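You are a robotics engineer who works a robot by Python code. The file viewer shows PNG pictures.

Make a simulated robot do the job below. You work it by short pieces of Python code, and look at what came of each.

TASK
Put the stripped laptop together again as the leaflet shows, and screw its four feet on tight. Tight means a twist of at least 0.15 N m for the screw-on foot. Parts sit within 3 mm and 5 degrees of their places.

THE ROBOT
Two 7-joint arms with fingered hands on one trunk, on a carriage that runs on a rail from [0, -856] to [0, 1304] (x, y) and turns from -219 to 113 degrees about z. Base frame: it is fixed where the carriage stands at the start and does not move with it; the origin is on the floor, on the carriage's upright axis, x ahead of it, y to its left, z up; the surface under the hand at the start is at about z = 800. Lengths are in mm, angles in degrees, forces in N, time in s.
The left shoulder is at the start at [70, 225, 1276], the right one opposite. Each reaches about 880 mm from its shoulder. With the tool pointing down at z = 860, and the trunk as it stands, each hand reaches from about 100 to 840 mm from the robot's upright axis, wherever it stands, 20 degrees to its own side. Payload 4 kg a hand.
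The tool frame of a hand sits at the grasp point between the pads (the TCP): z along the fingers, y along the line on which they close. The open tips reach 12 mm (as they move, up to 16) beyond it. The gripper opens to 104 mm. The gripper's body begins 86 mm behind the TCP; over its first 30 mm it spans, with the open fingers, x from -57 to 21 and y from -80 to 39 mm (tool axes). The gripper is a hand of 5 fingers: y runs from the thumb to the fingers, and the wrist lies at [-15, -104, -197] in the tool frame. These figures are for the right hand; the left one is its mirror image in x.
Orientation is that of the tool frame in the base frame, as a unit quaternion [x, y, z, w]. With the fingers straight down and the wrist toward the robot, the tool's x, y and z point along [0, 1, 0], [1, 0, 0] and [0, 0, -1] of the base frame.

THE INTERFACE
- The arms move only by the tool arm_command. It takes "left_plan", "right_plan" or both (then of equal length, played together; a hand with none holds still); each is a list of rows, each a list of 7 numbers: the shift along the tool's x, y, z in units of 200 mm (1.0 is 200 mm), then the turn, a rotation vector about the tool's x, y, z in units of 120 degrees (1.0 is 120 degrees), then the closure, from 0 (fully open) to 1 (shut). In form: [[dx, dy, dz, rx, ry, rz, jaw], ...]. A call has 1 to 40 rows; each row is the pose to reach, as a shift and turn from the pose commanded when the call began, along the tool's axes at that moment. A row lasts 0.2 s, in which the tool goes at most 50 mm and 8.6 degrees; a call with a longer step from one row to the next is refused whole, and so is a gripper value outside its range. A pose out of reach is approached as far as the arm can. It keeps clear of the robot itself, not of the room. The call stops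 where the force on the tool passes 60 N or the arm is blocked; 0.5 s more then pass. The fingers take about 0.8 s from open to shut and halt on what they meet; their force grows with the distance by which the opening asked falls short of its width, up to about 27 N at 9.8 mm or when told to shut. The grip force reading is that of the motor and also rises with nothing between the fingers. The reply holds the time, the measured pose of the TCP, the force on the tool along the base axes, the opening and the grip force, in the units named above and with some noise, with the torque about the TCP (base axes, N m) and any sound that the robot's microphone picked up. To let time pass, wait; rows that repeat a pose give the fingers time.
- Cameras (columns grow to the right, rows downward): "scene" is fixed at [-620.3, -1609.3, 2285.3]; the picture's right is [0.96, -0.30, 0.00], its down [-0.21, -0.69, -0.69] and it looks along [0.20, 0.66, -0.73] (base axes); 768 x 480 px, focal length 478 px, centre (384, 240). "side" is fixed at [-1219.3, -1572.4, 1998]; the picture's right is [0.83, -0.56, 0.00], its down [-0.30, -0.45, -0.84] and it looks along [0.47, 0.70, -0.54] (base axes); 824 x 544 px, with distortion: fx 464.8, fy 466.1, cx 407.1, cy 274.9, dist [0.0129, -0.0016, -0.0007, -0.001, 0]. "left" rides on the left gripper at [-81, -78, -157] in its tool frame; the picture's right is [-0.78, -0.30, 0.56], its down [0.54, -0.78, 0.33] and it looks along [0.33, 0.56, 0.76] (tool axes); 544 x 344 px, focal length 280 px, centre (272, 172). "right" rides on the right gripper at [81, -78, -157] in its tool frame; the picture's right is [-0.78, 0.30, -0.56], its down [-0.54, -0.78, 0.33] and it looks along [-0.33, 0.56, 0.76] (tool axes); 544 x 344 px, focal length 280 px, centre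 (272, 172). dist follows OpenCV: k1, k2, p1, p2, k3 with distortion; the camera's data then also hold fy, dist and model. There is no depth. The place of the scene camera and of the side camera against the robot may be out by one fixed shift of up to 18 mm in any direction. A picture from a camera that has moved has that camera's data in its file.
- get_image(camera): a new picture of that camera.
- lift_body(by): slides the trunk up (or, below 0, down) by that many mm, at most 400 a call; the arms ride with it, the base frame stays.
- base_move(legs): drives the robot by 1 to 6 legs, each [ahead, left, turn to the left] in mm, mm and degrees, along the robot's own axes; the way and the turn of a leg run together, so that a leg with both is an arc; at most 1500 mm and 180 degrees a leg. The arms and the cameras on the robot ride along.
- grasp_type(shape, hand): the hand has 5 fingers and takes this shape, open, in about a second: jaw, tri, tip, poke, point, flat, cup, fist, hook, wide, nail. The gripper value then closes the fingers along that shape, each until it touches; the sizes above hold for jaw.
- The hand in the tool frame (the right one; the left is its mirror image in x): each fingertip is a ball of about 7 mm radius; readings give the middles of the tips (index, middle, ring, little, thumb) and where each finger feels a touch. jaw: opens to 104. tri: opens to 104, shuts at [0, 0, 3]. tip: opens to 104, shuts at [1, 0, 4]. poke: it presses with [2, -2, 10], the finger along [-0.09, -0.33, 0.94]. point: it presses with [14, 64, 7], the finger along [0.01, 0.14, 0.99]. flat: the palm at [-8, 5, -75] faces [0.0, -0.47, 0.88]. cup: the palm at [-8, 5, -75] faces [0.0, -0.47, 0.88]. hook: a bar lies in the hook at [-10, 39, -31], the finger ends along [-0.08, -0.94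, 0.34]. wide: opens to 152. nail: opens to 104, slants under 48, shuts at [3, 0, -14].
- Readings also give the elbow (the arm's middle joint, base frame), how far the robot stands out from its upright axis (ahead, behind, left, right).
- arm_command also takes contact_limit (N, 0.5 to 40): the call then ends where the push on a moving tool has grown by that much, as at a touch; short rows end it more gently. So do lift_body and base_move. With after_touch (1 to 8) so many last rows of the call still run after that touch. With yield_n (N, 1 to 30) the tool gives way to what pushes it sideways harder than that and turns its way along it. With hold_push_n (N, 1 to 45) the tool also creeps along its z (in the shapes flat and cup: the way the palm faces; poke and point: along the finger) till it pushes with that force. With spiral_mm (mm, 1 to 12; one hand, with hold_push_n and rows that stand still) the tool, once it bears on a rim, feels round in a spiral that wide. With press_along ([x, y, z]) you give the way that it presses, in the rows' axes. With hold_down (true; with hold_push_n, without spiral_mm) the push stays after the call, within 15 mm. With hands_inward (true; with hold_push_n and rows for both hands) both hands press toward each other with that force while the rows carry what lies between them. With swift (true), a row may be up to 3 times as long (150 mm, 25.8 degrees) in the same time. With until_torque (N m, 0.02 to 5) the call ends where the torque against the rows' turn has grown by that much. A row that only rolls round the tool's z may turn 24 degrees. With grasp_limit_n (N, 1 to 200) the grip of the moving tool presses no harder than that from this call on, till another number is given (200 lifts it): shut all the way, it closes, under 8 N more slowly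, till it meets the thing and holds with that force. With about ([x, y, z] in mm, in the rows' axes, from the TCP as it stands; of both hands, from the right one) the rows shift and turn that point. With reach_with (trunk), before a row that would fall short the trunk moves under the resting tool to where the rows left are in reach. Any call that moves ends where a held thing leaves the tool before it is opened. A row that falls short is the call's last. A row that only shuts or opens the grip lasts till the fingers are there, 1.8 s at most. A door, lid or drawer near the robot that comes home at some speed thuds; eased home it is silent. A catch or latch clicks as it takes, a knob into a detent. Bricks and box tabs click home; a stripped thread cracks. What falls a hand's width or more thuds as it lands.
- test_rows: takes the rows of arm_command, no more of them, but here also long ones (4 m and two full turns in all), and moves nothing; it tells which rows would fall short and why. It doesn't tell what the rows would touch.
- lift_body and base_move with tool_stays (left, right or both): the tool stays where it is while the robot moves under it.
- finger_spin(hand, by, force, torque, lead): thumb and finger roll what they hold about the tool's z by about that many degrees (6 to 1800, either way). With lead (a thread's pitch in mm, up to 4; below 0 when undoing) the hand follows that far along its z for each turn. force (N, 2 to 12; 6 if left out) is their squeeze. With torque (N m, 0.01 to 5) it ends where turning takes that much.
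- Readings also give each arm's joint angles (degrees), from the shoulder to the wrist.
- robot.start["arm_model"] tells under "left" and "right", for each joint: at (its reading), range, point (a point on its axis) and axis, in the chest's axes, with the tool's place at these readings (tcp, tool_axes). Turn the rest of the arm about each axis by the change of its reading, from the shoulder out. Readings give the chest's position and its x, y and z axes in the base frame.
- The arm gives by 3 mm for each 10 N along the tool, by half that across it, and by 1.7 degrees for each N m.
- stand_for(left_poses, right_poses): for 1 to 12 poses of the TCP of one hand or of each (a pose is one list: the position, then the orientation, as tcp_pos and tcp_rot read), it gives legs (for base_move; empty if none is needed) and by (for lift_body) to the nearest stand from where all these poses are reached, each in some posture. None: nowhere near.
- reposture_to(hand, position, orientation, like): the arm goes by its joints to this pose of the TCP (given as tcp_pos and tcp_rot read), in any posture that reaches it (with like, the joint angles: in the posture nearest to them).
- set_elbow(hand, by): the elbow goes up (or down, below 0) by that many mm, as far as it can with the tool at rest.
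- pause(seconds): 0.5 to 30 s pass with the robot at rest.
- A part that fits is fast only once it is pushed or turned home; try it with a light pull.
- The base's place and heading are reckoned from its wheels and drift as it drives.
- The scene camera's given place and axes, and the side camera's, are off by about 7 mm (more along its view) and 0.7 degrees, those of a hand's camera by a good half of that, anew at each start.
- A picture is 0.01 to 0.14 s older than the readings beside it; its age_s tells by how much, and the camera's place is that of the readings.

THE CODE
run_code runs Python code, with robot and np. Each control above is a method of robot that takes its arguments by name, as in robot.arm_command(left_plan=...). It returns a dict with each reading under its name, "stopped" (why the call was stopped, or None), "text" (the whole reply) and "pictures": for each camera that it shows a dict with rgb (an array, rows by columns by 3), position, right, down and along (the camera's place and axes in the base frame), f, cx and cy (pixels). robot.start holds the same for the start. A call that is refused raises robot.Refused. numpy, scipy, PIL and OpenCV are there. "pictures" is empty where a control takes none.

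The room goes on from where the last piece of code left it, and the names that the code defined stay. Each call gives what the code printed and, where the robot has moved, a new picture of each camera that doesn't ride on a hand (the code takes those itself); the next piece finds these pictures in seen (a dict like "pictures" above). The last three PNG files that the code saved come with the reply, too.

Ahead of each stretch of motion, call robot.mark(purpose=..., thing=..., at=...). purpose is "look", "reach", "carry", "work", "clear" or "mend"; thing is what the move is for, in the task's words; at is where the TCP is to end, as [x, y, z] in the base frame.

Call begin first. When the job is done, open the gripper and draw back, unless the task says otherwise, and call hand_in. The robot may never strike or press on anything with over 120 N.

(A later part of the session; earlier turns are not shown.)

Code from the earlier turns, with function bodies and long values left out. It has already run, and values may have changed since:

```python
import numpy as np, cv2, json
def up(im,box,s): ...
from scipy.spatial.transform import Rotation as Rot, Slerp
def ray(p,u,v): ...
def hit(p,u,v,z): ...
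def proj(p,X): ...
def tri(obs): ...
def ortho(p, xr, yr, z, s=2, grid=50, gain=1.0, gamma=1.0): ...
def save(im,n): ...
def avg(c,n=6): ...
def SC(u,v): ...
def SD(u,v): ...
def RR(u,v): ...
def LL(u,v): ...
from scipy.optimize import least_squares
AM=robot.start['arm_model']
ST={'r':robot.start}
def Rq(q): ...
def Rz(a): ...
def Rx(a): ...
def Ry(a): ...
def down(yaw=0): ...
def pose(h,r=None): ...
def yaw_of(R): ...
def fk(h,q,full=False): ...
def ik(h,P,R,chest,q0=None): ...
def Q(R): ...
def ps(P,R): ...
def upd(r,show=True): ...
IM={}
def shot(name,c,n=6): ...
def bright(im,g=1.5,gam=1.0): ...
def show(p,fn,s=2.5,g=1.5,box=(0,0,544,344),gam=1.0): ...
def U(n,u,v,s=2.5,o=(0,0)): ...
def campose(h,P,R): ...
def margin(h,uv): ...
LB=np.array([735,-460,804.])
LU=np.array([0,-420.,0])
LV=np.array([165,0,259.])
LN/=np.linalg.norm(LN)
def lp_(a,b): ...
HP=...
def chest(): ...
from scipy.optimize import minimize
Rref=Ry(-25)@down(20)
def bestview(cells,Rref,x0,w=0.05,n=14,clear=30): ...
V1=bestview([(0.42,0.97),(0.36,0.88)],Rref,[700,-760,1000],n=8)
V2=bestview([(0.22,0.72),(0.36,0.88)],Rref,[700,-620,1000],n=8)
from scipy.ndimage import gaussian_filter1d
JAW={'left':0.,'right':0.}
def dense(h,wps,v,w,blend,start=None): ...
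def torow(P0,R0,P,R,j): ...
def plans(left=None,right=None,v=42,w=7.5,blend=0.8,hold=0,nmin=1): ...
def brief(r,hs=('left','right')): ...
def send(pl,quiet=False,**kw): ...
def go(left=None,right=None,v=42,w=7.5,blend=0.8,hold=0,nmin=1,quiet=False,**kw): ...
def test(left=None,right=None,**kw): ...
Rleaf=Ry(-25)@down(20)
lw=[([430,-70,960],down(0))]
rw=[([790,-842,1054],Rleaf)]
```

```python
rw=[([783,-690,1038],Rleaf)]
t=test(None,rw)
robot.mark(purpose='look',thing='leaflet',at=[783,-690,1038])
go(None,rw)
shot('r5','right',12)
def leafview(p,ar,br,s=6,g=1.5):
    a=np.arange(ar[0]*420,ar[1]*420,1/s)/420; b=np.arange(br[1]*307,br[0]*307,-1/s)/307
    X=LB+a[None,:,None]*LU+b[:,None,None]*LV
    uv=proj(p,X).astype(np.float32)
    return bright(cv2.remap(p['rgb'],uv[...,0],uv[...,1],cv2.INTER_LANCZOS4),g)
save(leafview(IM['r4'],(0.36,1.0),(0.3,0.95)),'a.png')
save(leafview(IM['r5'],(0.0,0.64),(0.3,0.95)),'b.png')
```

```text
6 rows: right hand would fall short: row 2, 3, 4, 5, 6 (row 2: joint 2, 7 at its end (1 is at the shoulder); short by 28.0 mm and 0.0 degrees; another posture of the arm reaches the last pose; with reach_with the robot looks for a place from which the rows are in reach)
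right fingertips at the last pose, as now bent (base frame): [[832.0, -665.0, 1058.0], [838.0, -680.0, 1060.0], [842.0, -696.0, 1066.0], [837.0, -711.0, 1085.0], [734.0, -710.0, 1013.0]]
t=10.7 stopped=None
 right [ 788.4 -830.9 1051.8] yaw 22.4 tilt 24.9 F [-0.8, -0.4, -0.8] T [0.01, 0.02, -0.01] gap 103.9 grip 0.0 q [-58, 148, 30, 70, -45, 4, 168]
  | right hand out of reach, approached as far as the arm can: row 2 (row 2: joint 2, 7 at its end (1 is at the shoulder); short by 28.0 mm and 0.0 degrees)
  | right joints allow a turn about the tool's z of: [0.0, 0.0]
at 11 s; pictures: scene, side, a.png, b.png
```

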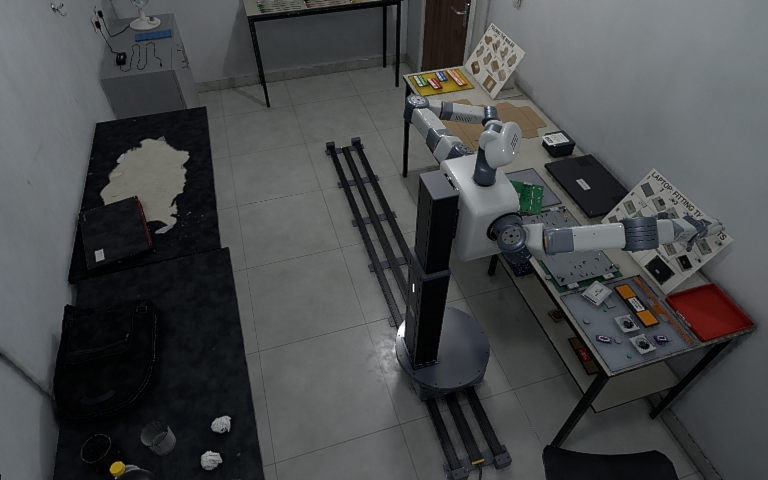

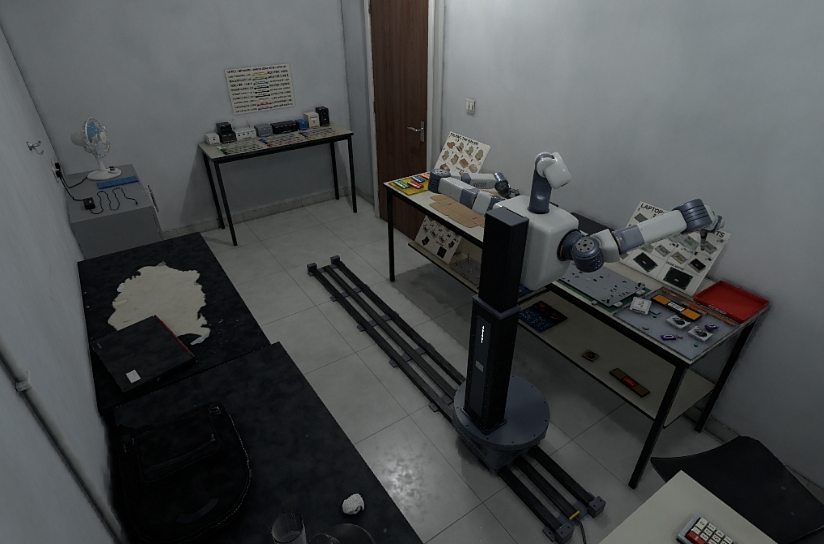

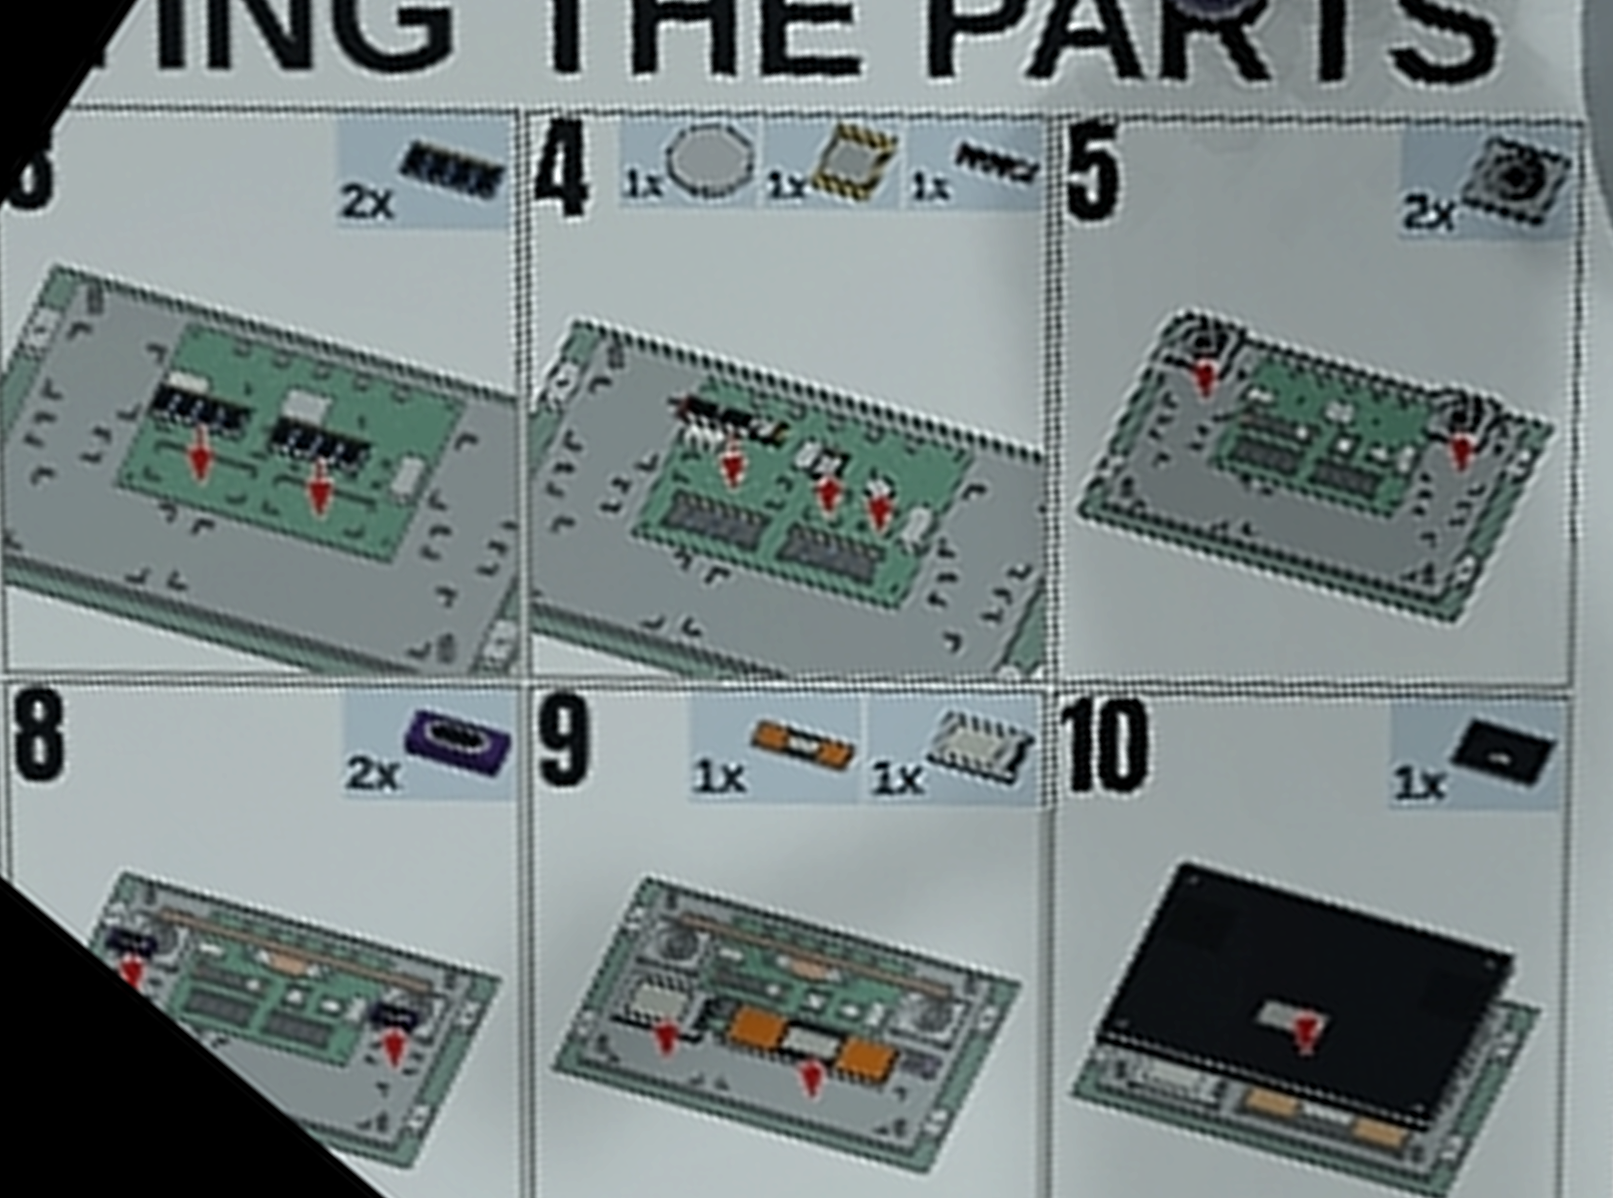

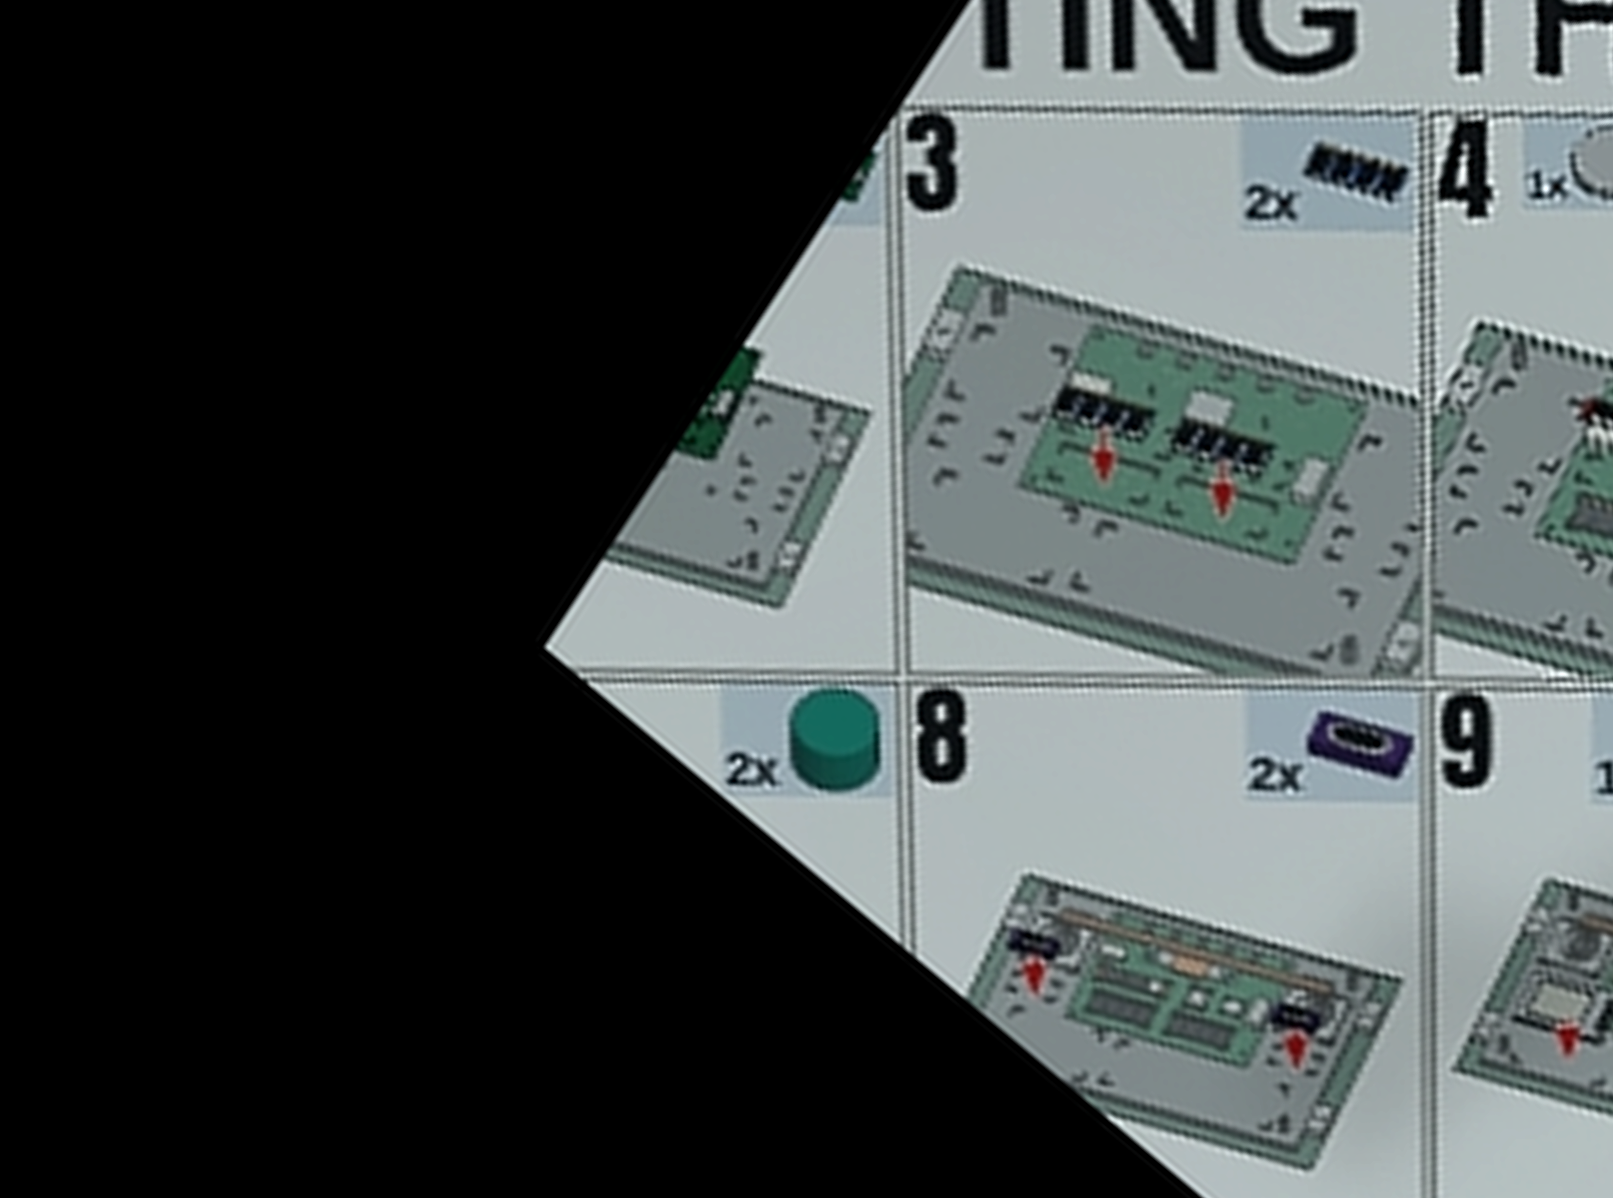

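```python
def swivel(h,q,step=3,n=80,sign=1):
    P,R=fk(h,q); lo,hi=np.array(AM[h]['range']).T; out=[]; q=np.array(q,float); prev=None
    def err(q):
        p,r=fk(h,q); return np.r_[p-P,200*Rot.from_matrix(r@R.T).as_rotvec()]
    for i in range(n):
        J=np.stack([(err(q+np.eye(7)[k]*.01)-err(q))/.01 for k in range(7)],1)
        nv=np.linalg.svd(J)[2][-1]
        if prev is None:
            e0=fk(h,q,True)[2][3]; e1=fk(h,q+nv,True)[2][3]; nv*=sign*np.sign(e1[1]-e0[1])
        elif nv@prev<0: nv=-nv
        prev=nv; q=q+nv*step
        for k in range(2): q=q-np.linalg.pinv(J)@err(q)
        out.append((q.copy(),fk(h,q,True)[2][3]+chest(),bool(np.all((q>lo)&(q<hi)))))
    return out
q=ST['r']['right_joint angles']; print(q,ST['r']['right_elbow'])
for sg in (-1,1):
    print(sg)
    for a,b,c in swivel('right',q,sign=sg,n=130)[::8]: print(np.round(a),np.round(b),c)
```

```text
[-58.5, 147.6, 29.5, 70.5, -45.0, 4.2, 168.2] [330.4, -934.5, 1313.5]
-1
[-59. 147.  30.  70. -47.   4. 170.] [ 328. -938. 1315.] False
[-60. 145.  34.  70. -65.   6. 185.] [ 326. -947. 1306.] False
[-64. 141.  44.  70. -83.  12. 195.] [ 323. -965. 1284.] False
[-72. 137.  61.  71. -94.  20. 195.] [ 320. -984. 1247.] False
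[ -82.  134.   79.   71. -103.   28.  193.] [ 319. -994. 1208.] False
[ -93.  134.   98.   71. -110.   35.  188.] [ 320. -995. 1168.] False
[-103.  136.  116.   71. -117.   43.  183.] [ 323. -986. 1128.] False
[-112.  141.  134.   71. -124.   50.  177.] [ 328. -967. 1089.] False
[-119.  148.  151.   71. -133.   58.  170.] [ 336. -936. 1053.] False
[-122.  157.  167.   71. -143.   65.  161.] [ 346. -892. 1025.] False
[-123.  167.  183.   71. -153.   70.  152.] [ 357. -841. 1013.] False
[-122.  177.  197.   71. -165.   74.  141.] [ 369. -787. 1017.] False
[-117.  186.  212.   71. -176.   76.  130.] [ 379. -738. 1037.] False
[-111.  193.  228.   71. -188.   75.  120.] [ 386. -699. 1071.] False
[-103.  199.  244.   71. -198.   73.  110.] [ 391. -671. 1113.] False
[ -94.  202.  261.   70. -208.   69.  100.] [ 393. -657. 1160.] False
[ -84.  202.  278.   70. -218.   64.   92.] [ 391. -657. 1209.] False
1
[-58. 148.  29.  71. -43.   4. 166.] [ 328. -937. 1316.] False
[-58. 149.  27.  71. -25.   3. 150.] [ 329. -932. 1321.] False
[-57. 150.  26.  71.  -8.   3. 134.] [ 330. -928. 1324.] False
[-57. 150.  24.  71.  10.   3. 118.] [ 330. -925. 1326.] False
[-56. 151.  23.  71.  28.   3. 101.] [ 331. -921. 1329.] False
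[-56. 152.  20.  71.  45.   4.  85.] [ 332. -915. 1333.] False
[-55. 154.  17.  71.  63.   6.  70.] [ 334. -905. 1339.] False
[-54. 159.   9.  70.  81.  11.  59.] [ 339. -880. 1350.] False
[-54. 169.  -5.  70.  96.  21.  59.] [ 349. -833. 1359.] False
[-56. 179. -20.  70. 106.  32.  63.] [ 361. -779. 1353.] False
[-60. 188. -35.  70. 116.  42.  70.] [ 372. -730. 1330.] False
[-67. 195. -51.  70. 125.  51.  77.] [ 381. -692. 1294.] False
[-76. 200. -68.  70. 134.  59.  85.] [ 388. -667. 1250.] False
[-85. 202. -85.  70. 143.  65.  93.] [ 392. -656. 1202.] False
[ -95.  201. -102.   70.  153.   70.  102.] [ 393. -659. 1153.] False
[-104.  198. -118.   71.  163.   74.  111.] [ 390. -674. 1107.] False
[-112.  193. -134.   71.  174.   76.  121.] [ 385. -703. 1065.] False
at 11 s; pictures: none, as the robot has not moved
```

```python
def leaf2(ar,br,s,names=('r4','r5'),g=1.5,bl=0.5):
    ims=[]
    for n in names:
        p=dict(IM[n]); p['rgb']=cv2.GaussianBlur(p['rgb'],(0,0),bl) if bl else p['rgb']
        ims.append(leafview(p,ar,br,s,g))
    ref=cv2.cvtColor(ims[0],cv2.COLOR_RGB2GRAY).astype(np.float32); out=[ims[0].astype(float)]
    for im in ims[1:]:
        W=np.eye(2,3,dtype=np.float32)
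        try:
            _,W=cv2.findTransformECC(ref,cv2.cvtColor(im,cv2.COLOR_RGB2GRAY).astype(np.float32),W,cv2.MOTION_AFFINE,(3,100,1e-6),None,15)
        except Exception as e: print('ecc fail')
        out.append(cv2.warpAffine(im,W,ref.shape[::-1],flags=cv2.INTER_CUBIC+cv2.WARP_INVERSE_MAP,borderMode=cv2.BORDER_REPLICATE).astype(float))
    return np.mean(out,0).astype(np.uint8)
save(leaf2((0.48,1.0),(0.81,0.9),7.5,g=1.7),'a.png')
save(leaf2((0.38,0.76),(0.6,0.8),10,g=1.7),'b.png')
save(leaf2((0.56,0.98),(0.3,0.8),8,g=1.7),'c.png')
```

```text
at 11 s; pictures: a.png, b.png, c.png
```

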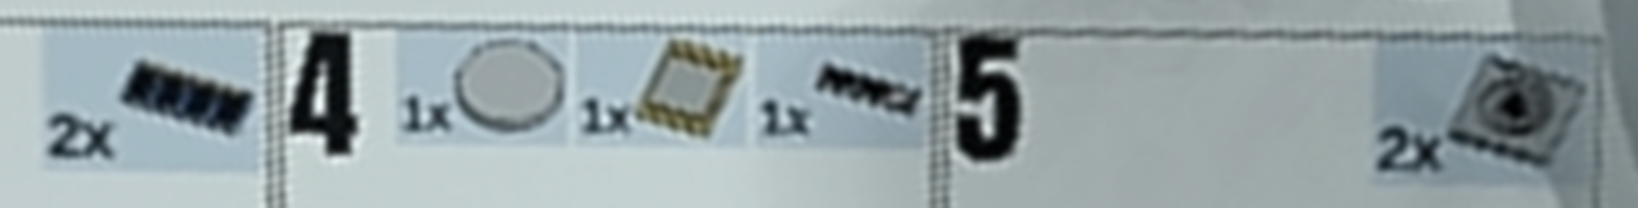

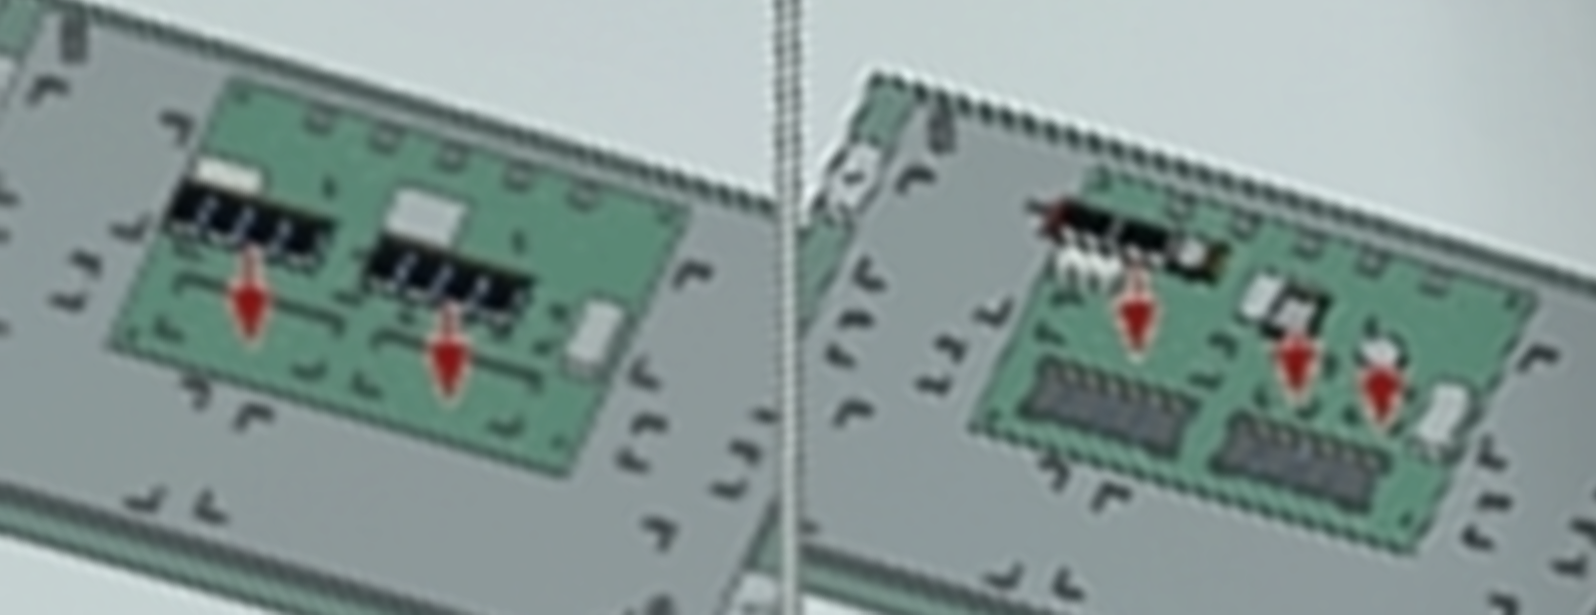

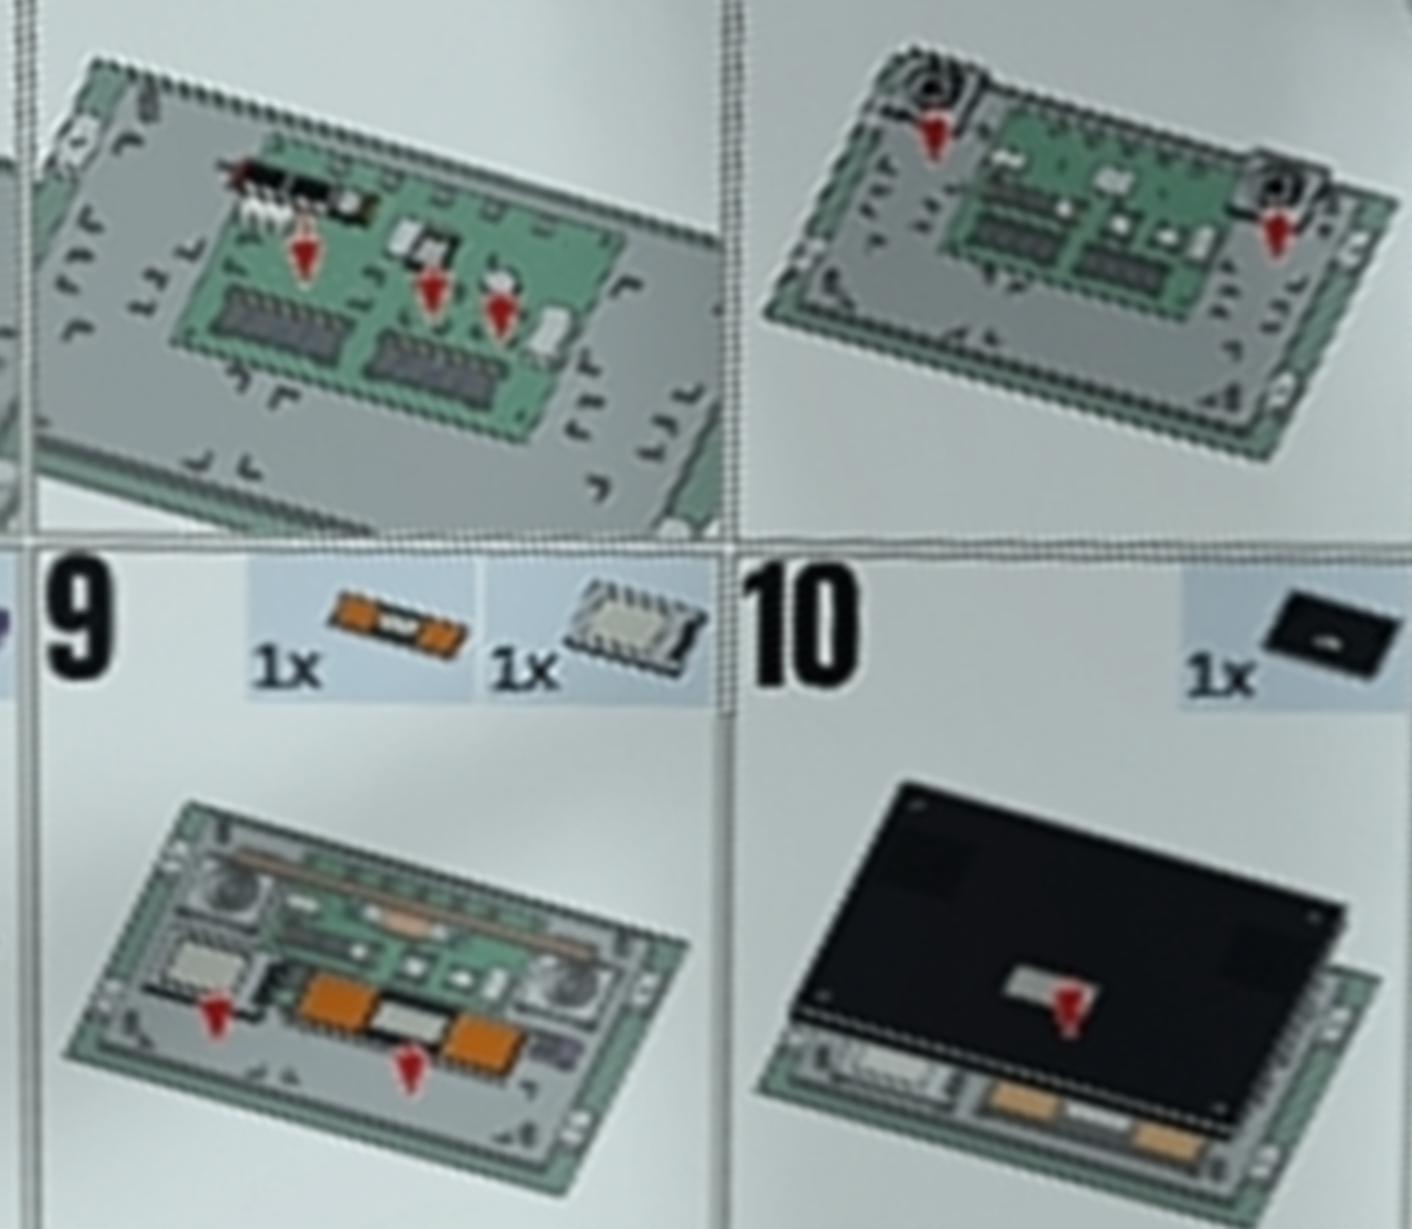

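```python
save(leafview(IM['l2'],(0.0,0.64),(0.0,0.95),5,1.4),'a.png')
save(leafview(IM['s0right'],(0.0,0.64),(0.0,0.95),5,1.7),'b.png')
save(np.vstack([leafview(IM['l3'],(0.0,0.45),(-0.03,0.35),7,1.4)]),'c.png')
```

```text
at 11 s; pictures: a.png, b.png, c.png
```

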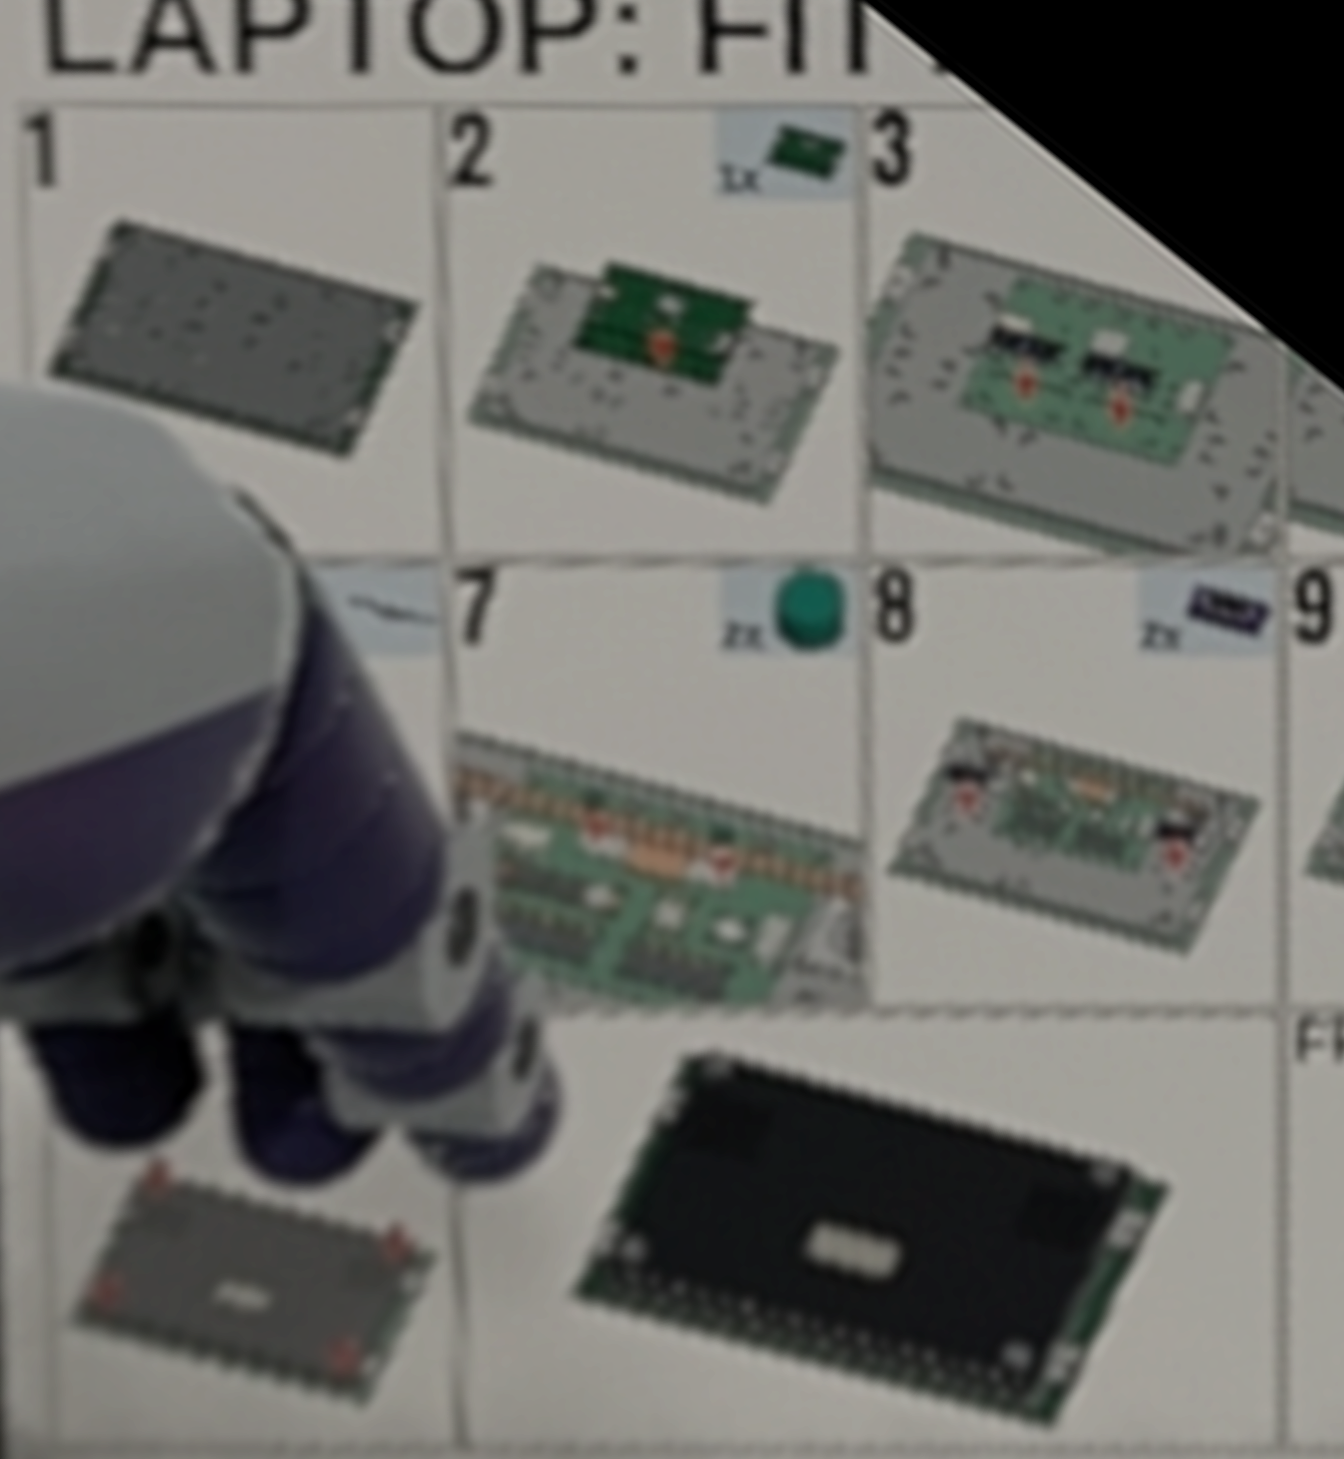

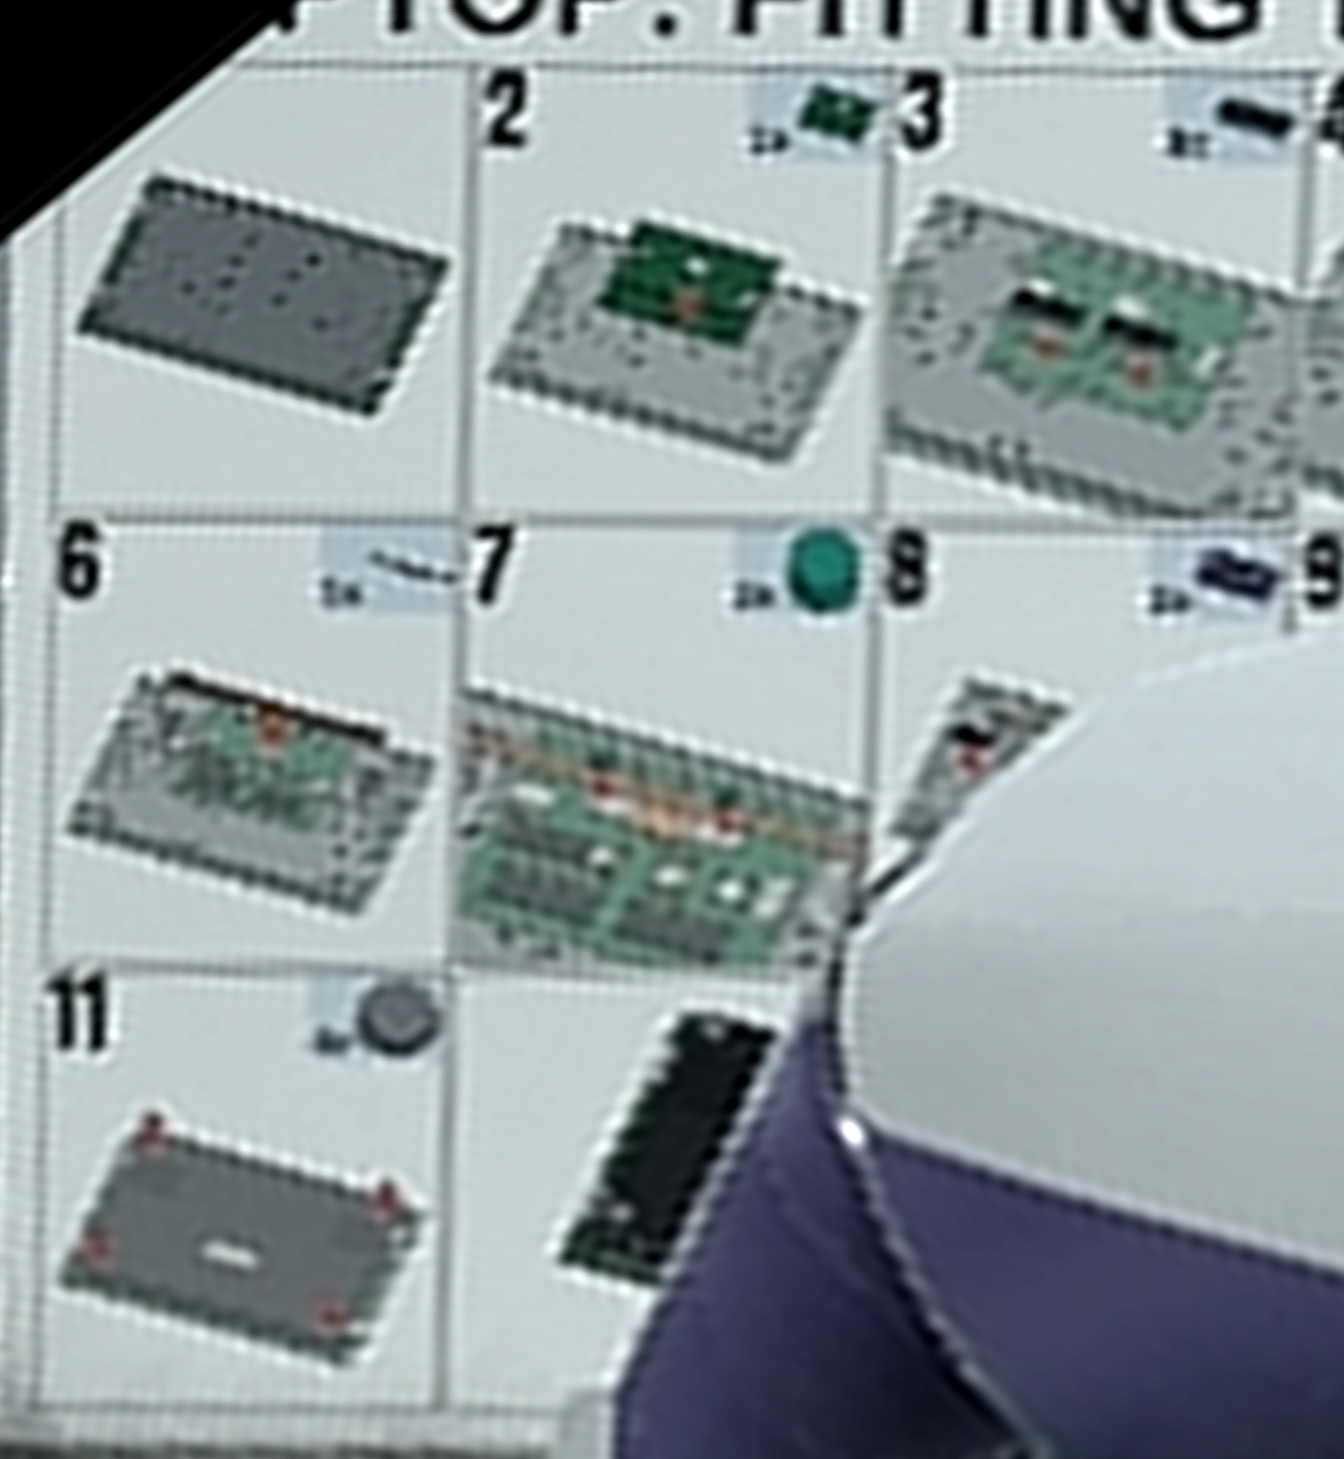

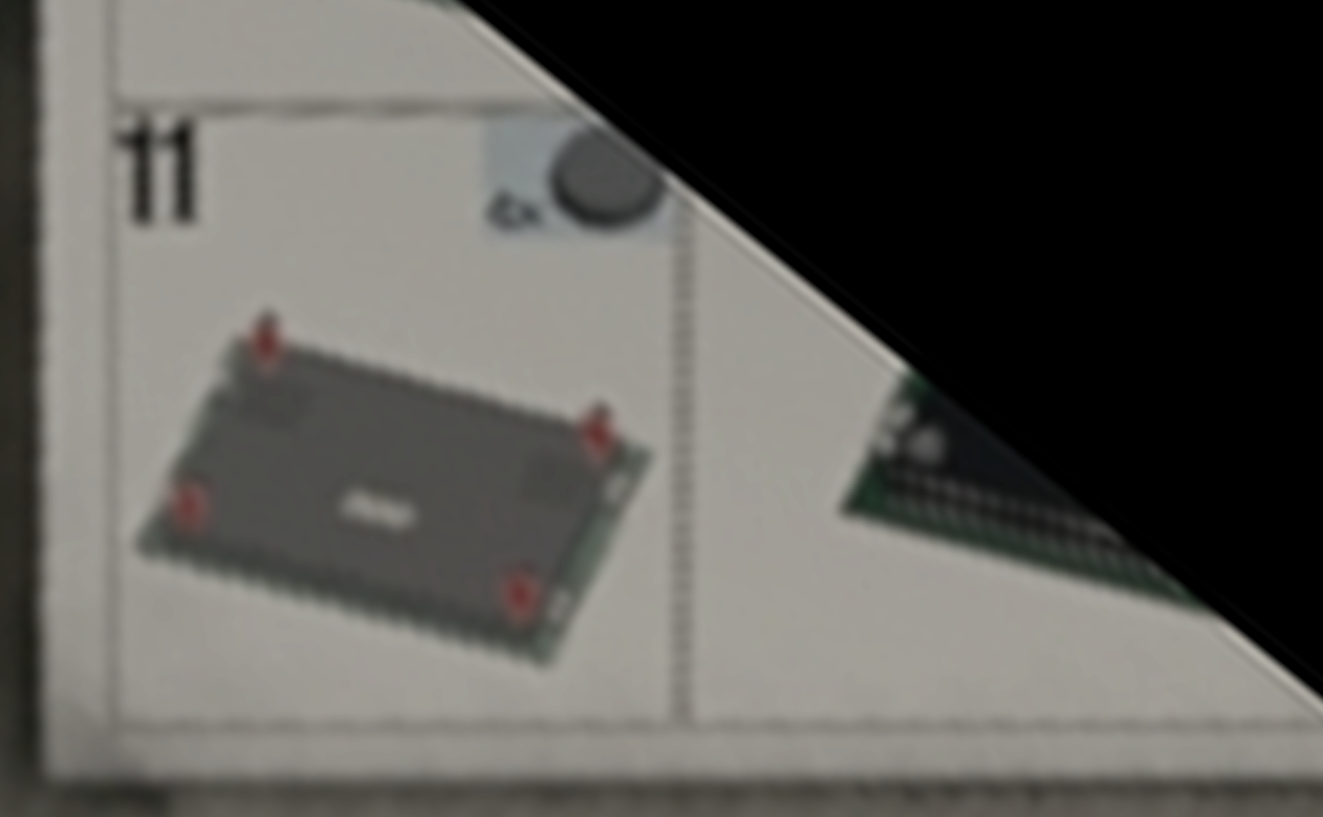

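```python
CORR={'left':np.zeros(6),'right':np.zeros(6)}   # mount: shift (camera axes, mm), turn (deg)
PERT={}                                         # per picture
BASE={0:np.zeros(3)}
EPOCH={'cur':1}
for n,p in IM.items(): p['epoch']=0 if n.startswith('s0') else 1
def cam(n,corr=None,pert=None,base=None):
    p=IM[n] if isinstance(n,str) else n
    if p['cam'] not in CORR: return p
    corr=CORR[p['cam']] if corr is None else corr
    pert=PERT.get(p['name'],np.zeros(6)) if pert is None else pert
    M=np.stack([p['right'],p['down'],p['along']],1); U_,_,Vt=np.linalg.svd(M); M=U_@Vt
    c=corr+pert; pos=p['position']+M@c[:3]; M=M@Rot.from_rotvec(np.radians(c[3:6])).as_matrix()
    b=BASE.get(p.get('epoch',1)) if base is None else base
    if b is not None:
        o=np.array([0,0 if p.get('epoch',1)==0 else p['state']['robot x, y, heading'][1],0.]); Rb=Rz(b[2]); pos=o+Rb@(pos-o)+[b[0],b[1],0]; M=Rb@M
    q=dict(p); q.update(position=pos,right=M[:,0],down=M[:,1],along=M[:,2]); return q
_shot=shot
def shot(name,c,n=6):
    p=_shot(name,c,n); p['epoch']=EPOCH['cur']; return p
OBS={}
def ob(f,n,u,v,s=2.5,o=(0,0),sig=0.7): OBS.setdefault(f,{})[n]=(o[0]+(u+.5)/s-.5,o[1]+(v+.5)/s-.5,sig)
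for f,u,v in [('A',1037,464),('B',1101,553),('C',1226,361),('D',1314,450),('soNL',1027,657),('matFL',689,465),('clFL',728,543),('soFL',871,395),('soFR',1260,149)]: ob(f,'l3',u,v)
for f,u,v in [('C',864,762),('soFR',909,575),('matFR',1086,417),('clFR',1142,526),('batFL',1224,392)]: ob(f,'l2',u,v)
for f,u,v in [('C',919,758),('D',957,837),('soFR',955,602),('matFR',1103,472),('clFR',1150,568),('soNR',1081,829)]: ob(f,'l1',u,v)
for f,u,v in [('A',1233,830),('B',1188,927),('C',1394,941),('D',1360,1037),('soNL',1051,912),('soFL',1206,624),('matFL',978,395),('clFL',933,502),('bh1',552,176),('bh2',15,191),('bs1',268,350),('bs2',404,617),('bh3',842,684),('bh4',336,827)]: ob(f,'s0right',u,v,5)
for f,u,v in [('bh1',954,890),('bh2',945,1281),('bs1',1136,1207)]: ob(f,'s0left',u,v,4,(200,0))
for f,u,v in [('bh1',937,231),('bh2',912,494),('bs1',1047,414),('bs2',1326,408),('clFL',1289,25)]: ob(f,'l4',u,v)
for f,u,v in [('bh3',802,684),('bs1',549,830)]: ob(f,'l3',u,v)
for f,u,v in [('matFR',358,100),('clFR',289,125),('b1',405,150),('b2',473,207),('b3',444,247),('b4',368,192),('b5',585,350),('b6',611,313)]: ob(f,'r1',u,v)
for f,u,v in [('clFR',315,9),('b1',450,48),('b2',529,113),('b3',492,158),('b4',406,91),('b5',657,291),('b6',684,243)]: ob(f,'r2',u,v)
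for f,u,v in [('matFR',307,193),('clFR',170,227),('b1',358,278),('b2',450,362),('b3',381,434),('b4',270,346),('b5',592,609),('b6',643,530)]: ob(f,'r3',u,v)
OBS['b4']['l2']=OBS.pop('batFL')['l2']; OBS['b1']['l2']=OBS['b4'].pop('l2')
PT={}
FIX=[]
def triF(f): return tri([(cam(n),u,v) for n,(u,v,s) in OBS[f].items()])
from scipy.sparse import lil_matrix
def BA(verbose=True,sp=0.4,sr=0.06):
    fs=[f for f in OBS if len(OBS[f])>=2]; ns=sorted({n for f in fs for n in OBS[f]}); eps=sorted({IM[n]['epoch'] for n in ns}-{1})
    X0=np.array([triF(f)[0] for f in fs])
    x0=np.r_[CORR['left'],CORR['right'],np.concatenate([BASE.get(e,np.zeros(3)) for e in eps]),np.concatenate([PERT.get(n,np.zeros(6)) for n in ns]),X0.ravel()]
    o1=12+3*len(eps); o2=o1+6*len(ns)
    byim={n:[(i,)+OBS[f][n] for i,f in enumerate(fs) if n in OBS[f]] for n in ns}; byim={n:np.array(v) for n,v in byim.items()}
    def res(x):
        X=x[o2:].reshape(-1,3); out=[]
        for k,n in enumerate(ns):
            e=IM[n]['epoch']; b=x[12+3*eps.index(e):15+3*eps.index(e)] if e in eps else None
            c=cam(n,x[:6] if IM[n]['cam']=='left' else x[6:12],x[o1+6*k:o1+6*k+6],b); a=byim[n]
            r=((proj(c,X[a[:,0].astype(int)])-a[:,1:3])/a[:,3:4]).ravel(); out.append(np.sign(r)*np.sqrt(2*2.25*(np.sqrt(1+r*r/2.25)-1)))
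        out.append(x[:12]/np.tile([3,3,3,.4,.4,.4],2)); out.append(x[12:o1]/np.tile([2,4,.2],len(eps))); out.append(x[o1:o2]/np.tile([sp]*3+[sr]*3,len(ns)))
        for f,k,val,sg in FIX:
            if f in fs: out.append([(X[fs.index(f),k]-val)/sg])
        return np.concatenate(out)
    s=least_squares(res,x0,method='lm' if False else 'trf',x_scale='jac',max_nfev=30)
    x=s.x; CORR['left']=x[:6].copy(); CORR['right']=x[6:12].copy()
    for i,e in enumerate(eps): BASE[e]=x[12+3*i:15+3*i].copy()
    for k,n in enumerate(ns): PERT[n]=x[o1+6*k:o1+6*k+6].copy()
    for i,f in enumerate(fs): PT[f]=x[o2+3*i:o2+3*i+3].copy()
    sd_=np.sqrt(np.diag(np.linalg.inv(s.jac.T@s.jac)))
    print('cost',round(s.cost,1),'n',len(s.fun)-len(x),'\nL',CORR['left'],'+-',sd_[:6],'\nR',CORR['right'],'+-',sd_[6:12],'\nbase',BASE)
    if verbose:
        for i,f in enumerate(fs): print(f,PT[f],sd_[o2+3*i:o2+3*i+3],{n:np.round(proj(cam(n),PT[f])-OBS[f][n][:2],1).tolist() for n in OBS[f]})
BA()
```

```text
cost 15.4 n 64 
L [-4.07 -0.2  -0.06 -0.12 -0.29  0.05] +- [2.39 2.32 2.27 0.22 0.25 0.16] 
R [ 0.2   2.93  1.96 -0.13  0.34 -0.52] +- [2.37 2.42 2.3  0.21 0.23 0.19] 
base {0: array([-0.63, -0.47,  0.07])}
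A [ 527.15 -486.98  816.69] [2.97 2.51 5.04] {'l3': [-0.1, -0.0], 's0right': [0.0, 0.2]}
B [ 482.36 -487.3   814.86] [2.57 2.48 4.59] {'l3': [-0.0, -0.0], 's0right': [0.0, 0.0]}
C [ 526.86 -566.98  818.19] [2.37 2.5  2.76] {'l3': [-0.3, 0.0], 'l2': [0.2, -0.0], 'l1': [0.3, 0.2], 's0right': [0.4, -0.1]}
D [ 482.17 -567.32  816.71] [2.39 2.52 3.01] {'l3': [-0.1, 0.0], 'l1': [0.2, 0.1], 's0right': [0.2, -0.1]}
soNL [ 458.4  -440.77  814.4 ] [2.43 2.45 4.06] {'l3': [-0.0, -0.0], 's0right': [0.0, 0.0]}
matFL [ 635.53 -322.53  805.65] [3.89 2.89 4.75] {'l3': [-0.1, -0.0], 's0right': [-0.0, 0.1]}
clFL [ 571.95 -332.82  815.19] [2.49 2.56 2.82] {'l3': [-0.1, -0.1], 's0right': [-0.2, 0.1], 'l4': [0.0, -0.0]}
soFL [ 601.29 -440.5   817.57] [3.87 2.57 5.28] {'l3': [0.1, 0.0], 's0right': [0.0, -0.1]}
soFR [ 600.81 -632.64  818.71] [2.44 2.55 2.92] {'l3': [0.0, 0.0], 'l2': [0.1, -0.1], 'l1': [-0.1, 0.1]}
matFR [ 634.77 -751.08  806.24] [2.66 2.58 3.51] {'l2': [0.1, -0.2], 'l1': [-0.0, -0.2], 'r1': [-0.3, -0.0], 'r3': [-0.1, 0.1]}
clFR [ 570.82 -738.93  817.54] [2.44 2.49 3.1 ] {'l2': [-0.0, 0.6], 'l1': [0.0, -0.3], 'r1': [-0.0, -0.1], 'r2': [-0.1, -0.2], 'r3': [0.3, 0.2]}
bh1 [ 587.4  -180.28  817.86] [2.73 2.52 3.22] {'s0right': [-0.3, 0.1], 's0left': [-0.1, -0.1], 'l4': [0.1, -0.1]}
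bh2 [ 475.3  -105.47  816.65] [2.5  2.47 3.32] {'s0right': [0.1, 0.2], 's0left': [-0.2, 0.3], 'l4': [-0.1, -0.2]}
bs1 [ 476.56 -169.58  816.47] [2.41 2.44 2.83] {'s0right': [0.1, 0.0], 's0left': [-0.1, 0.2], 'l4': [0.0, -0.1], 'l3': [0.0, -0.0]}
bs2 [ 428.42 -240.7   817.12] [2.4  2.46 3.18] {'s0right': [0.2, -0.2], 'l4': [0.0, 0.2]}
bh3 [ 487.11 -343.93  817.12] [2.53 2.58 3.74] {'s0right': [0.0, 0.0], 'l3': [-0.0, -0.0]}
b1 [ 606.43 -800.35  825.75] [2.57 2.53 3.18] {'r1': [0.2, 0.3], 'r2': [-0.1, 0.2], 'r3': [-0.4, -0.3], 'l2': [0.0, -0.3]}
b2 [ 602.86 -856.12  828.54] [3.66 2.59 4.55] {'r1': [0.2, -1.5], 'r2': [-0.4, 0.2], 'r3': [0.1, 0.4]}
b3 [ 554.6  -856.95  827.96] [3.01 2.55 4.01] {'r1': [-1.1, -0.3], 'r2': [0.6, 0.2], 'r3': [0.1, 0.0]}
b4 [ 553.48 -801.69  829.11] [2.89 2.55 3.85] {'r1': [-0.5, 0.5], 'r2': [0.5, -0.1], 'r3': [-0.0, -0.2]}
b5 [ 553.73 -979.85  826.83] [3.2  2.92 4.04] {'r1': [0.4, 0.8], 'r2': [0.1, -0.4], 'r3': [-0.3, -0.2]}
b6 [ 604.65 -982.45  825.31] [3.86 3.05 4.64] {'r1': [0.5, -1.6], 'r2': [-0.5, 0.5], 'r3': [-0.0, 0.3]}
at 11 s; pictures: none, as the robot has not moved
```

```python
def O(n,xr,yr,z,s=4,grid=20,g=1.5,gam=0.85): return ortho(cam(n),xr,yr,z,s,grid,g,gam)
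save(O('l4',(330,660),(-380,20),817),'a.png')
save(O('s0right',(330,660),(-480,-80),817,g=1.8),'b.png')
save(O('l3',(380,660),(-680,-280),815),'c.png')
```

```text
at 11 s; pictures: a.png, b.png, c.png
```

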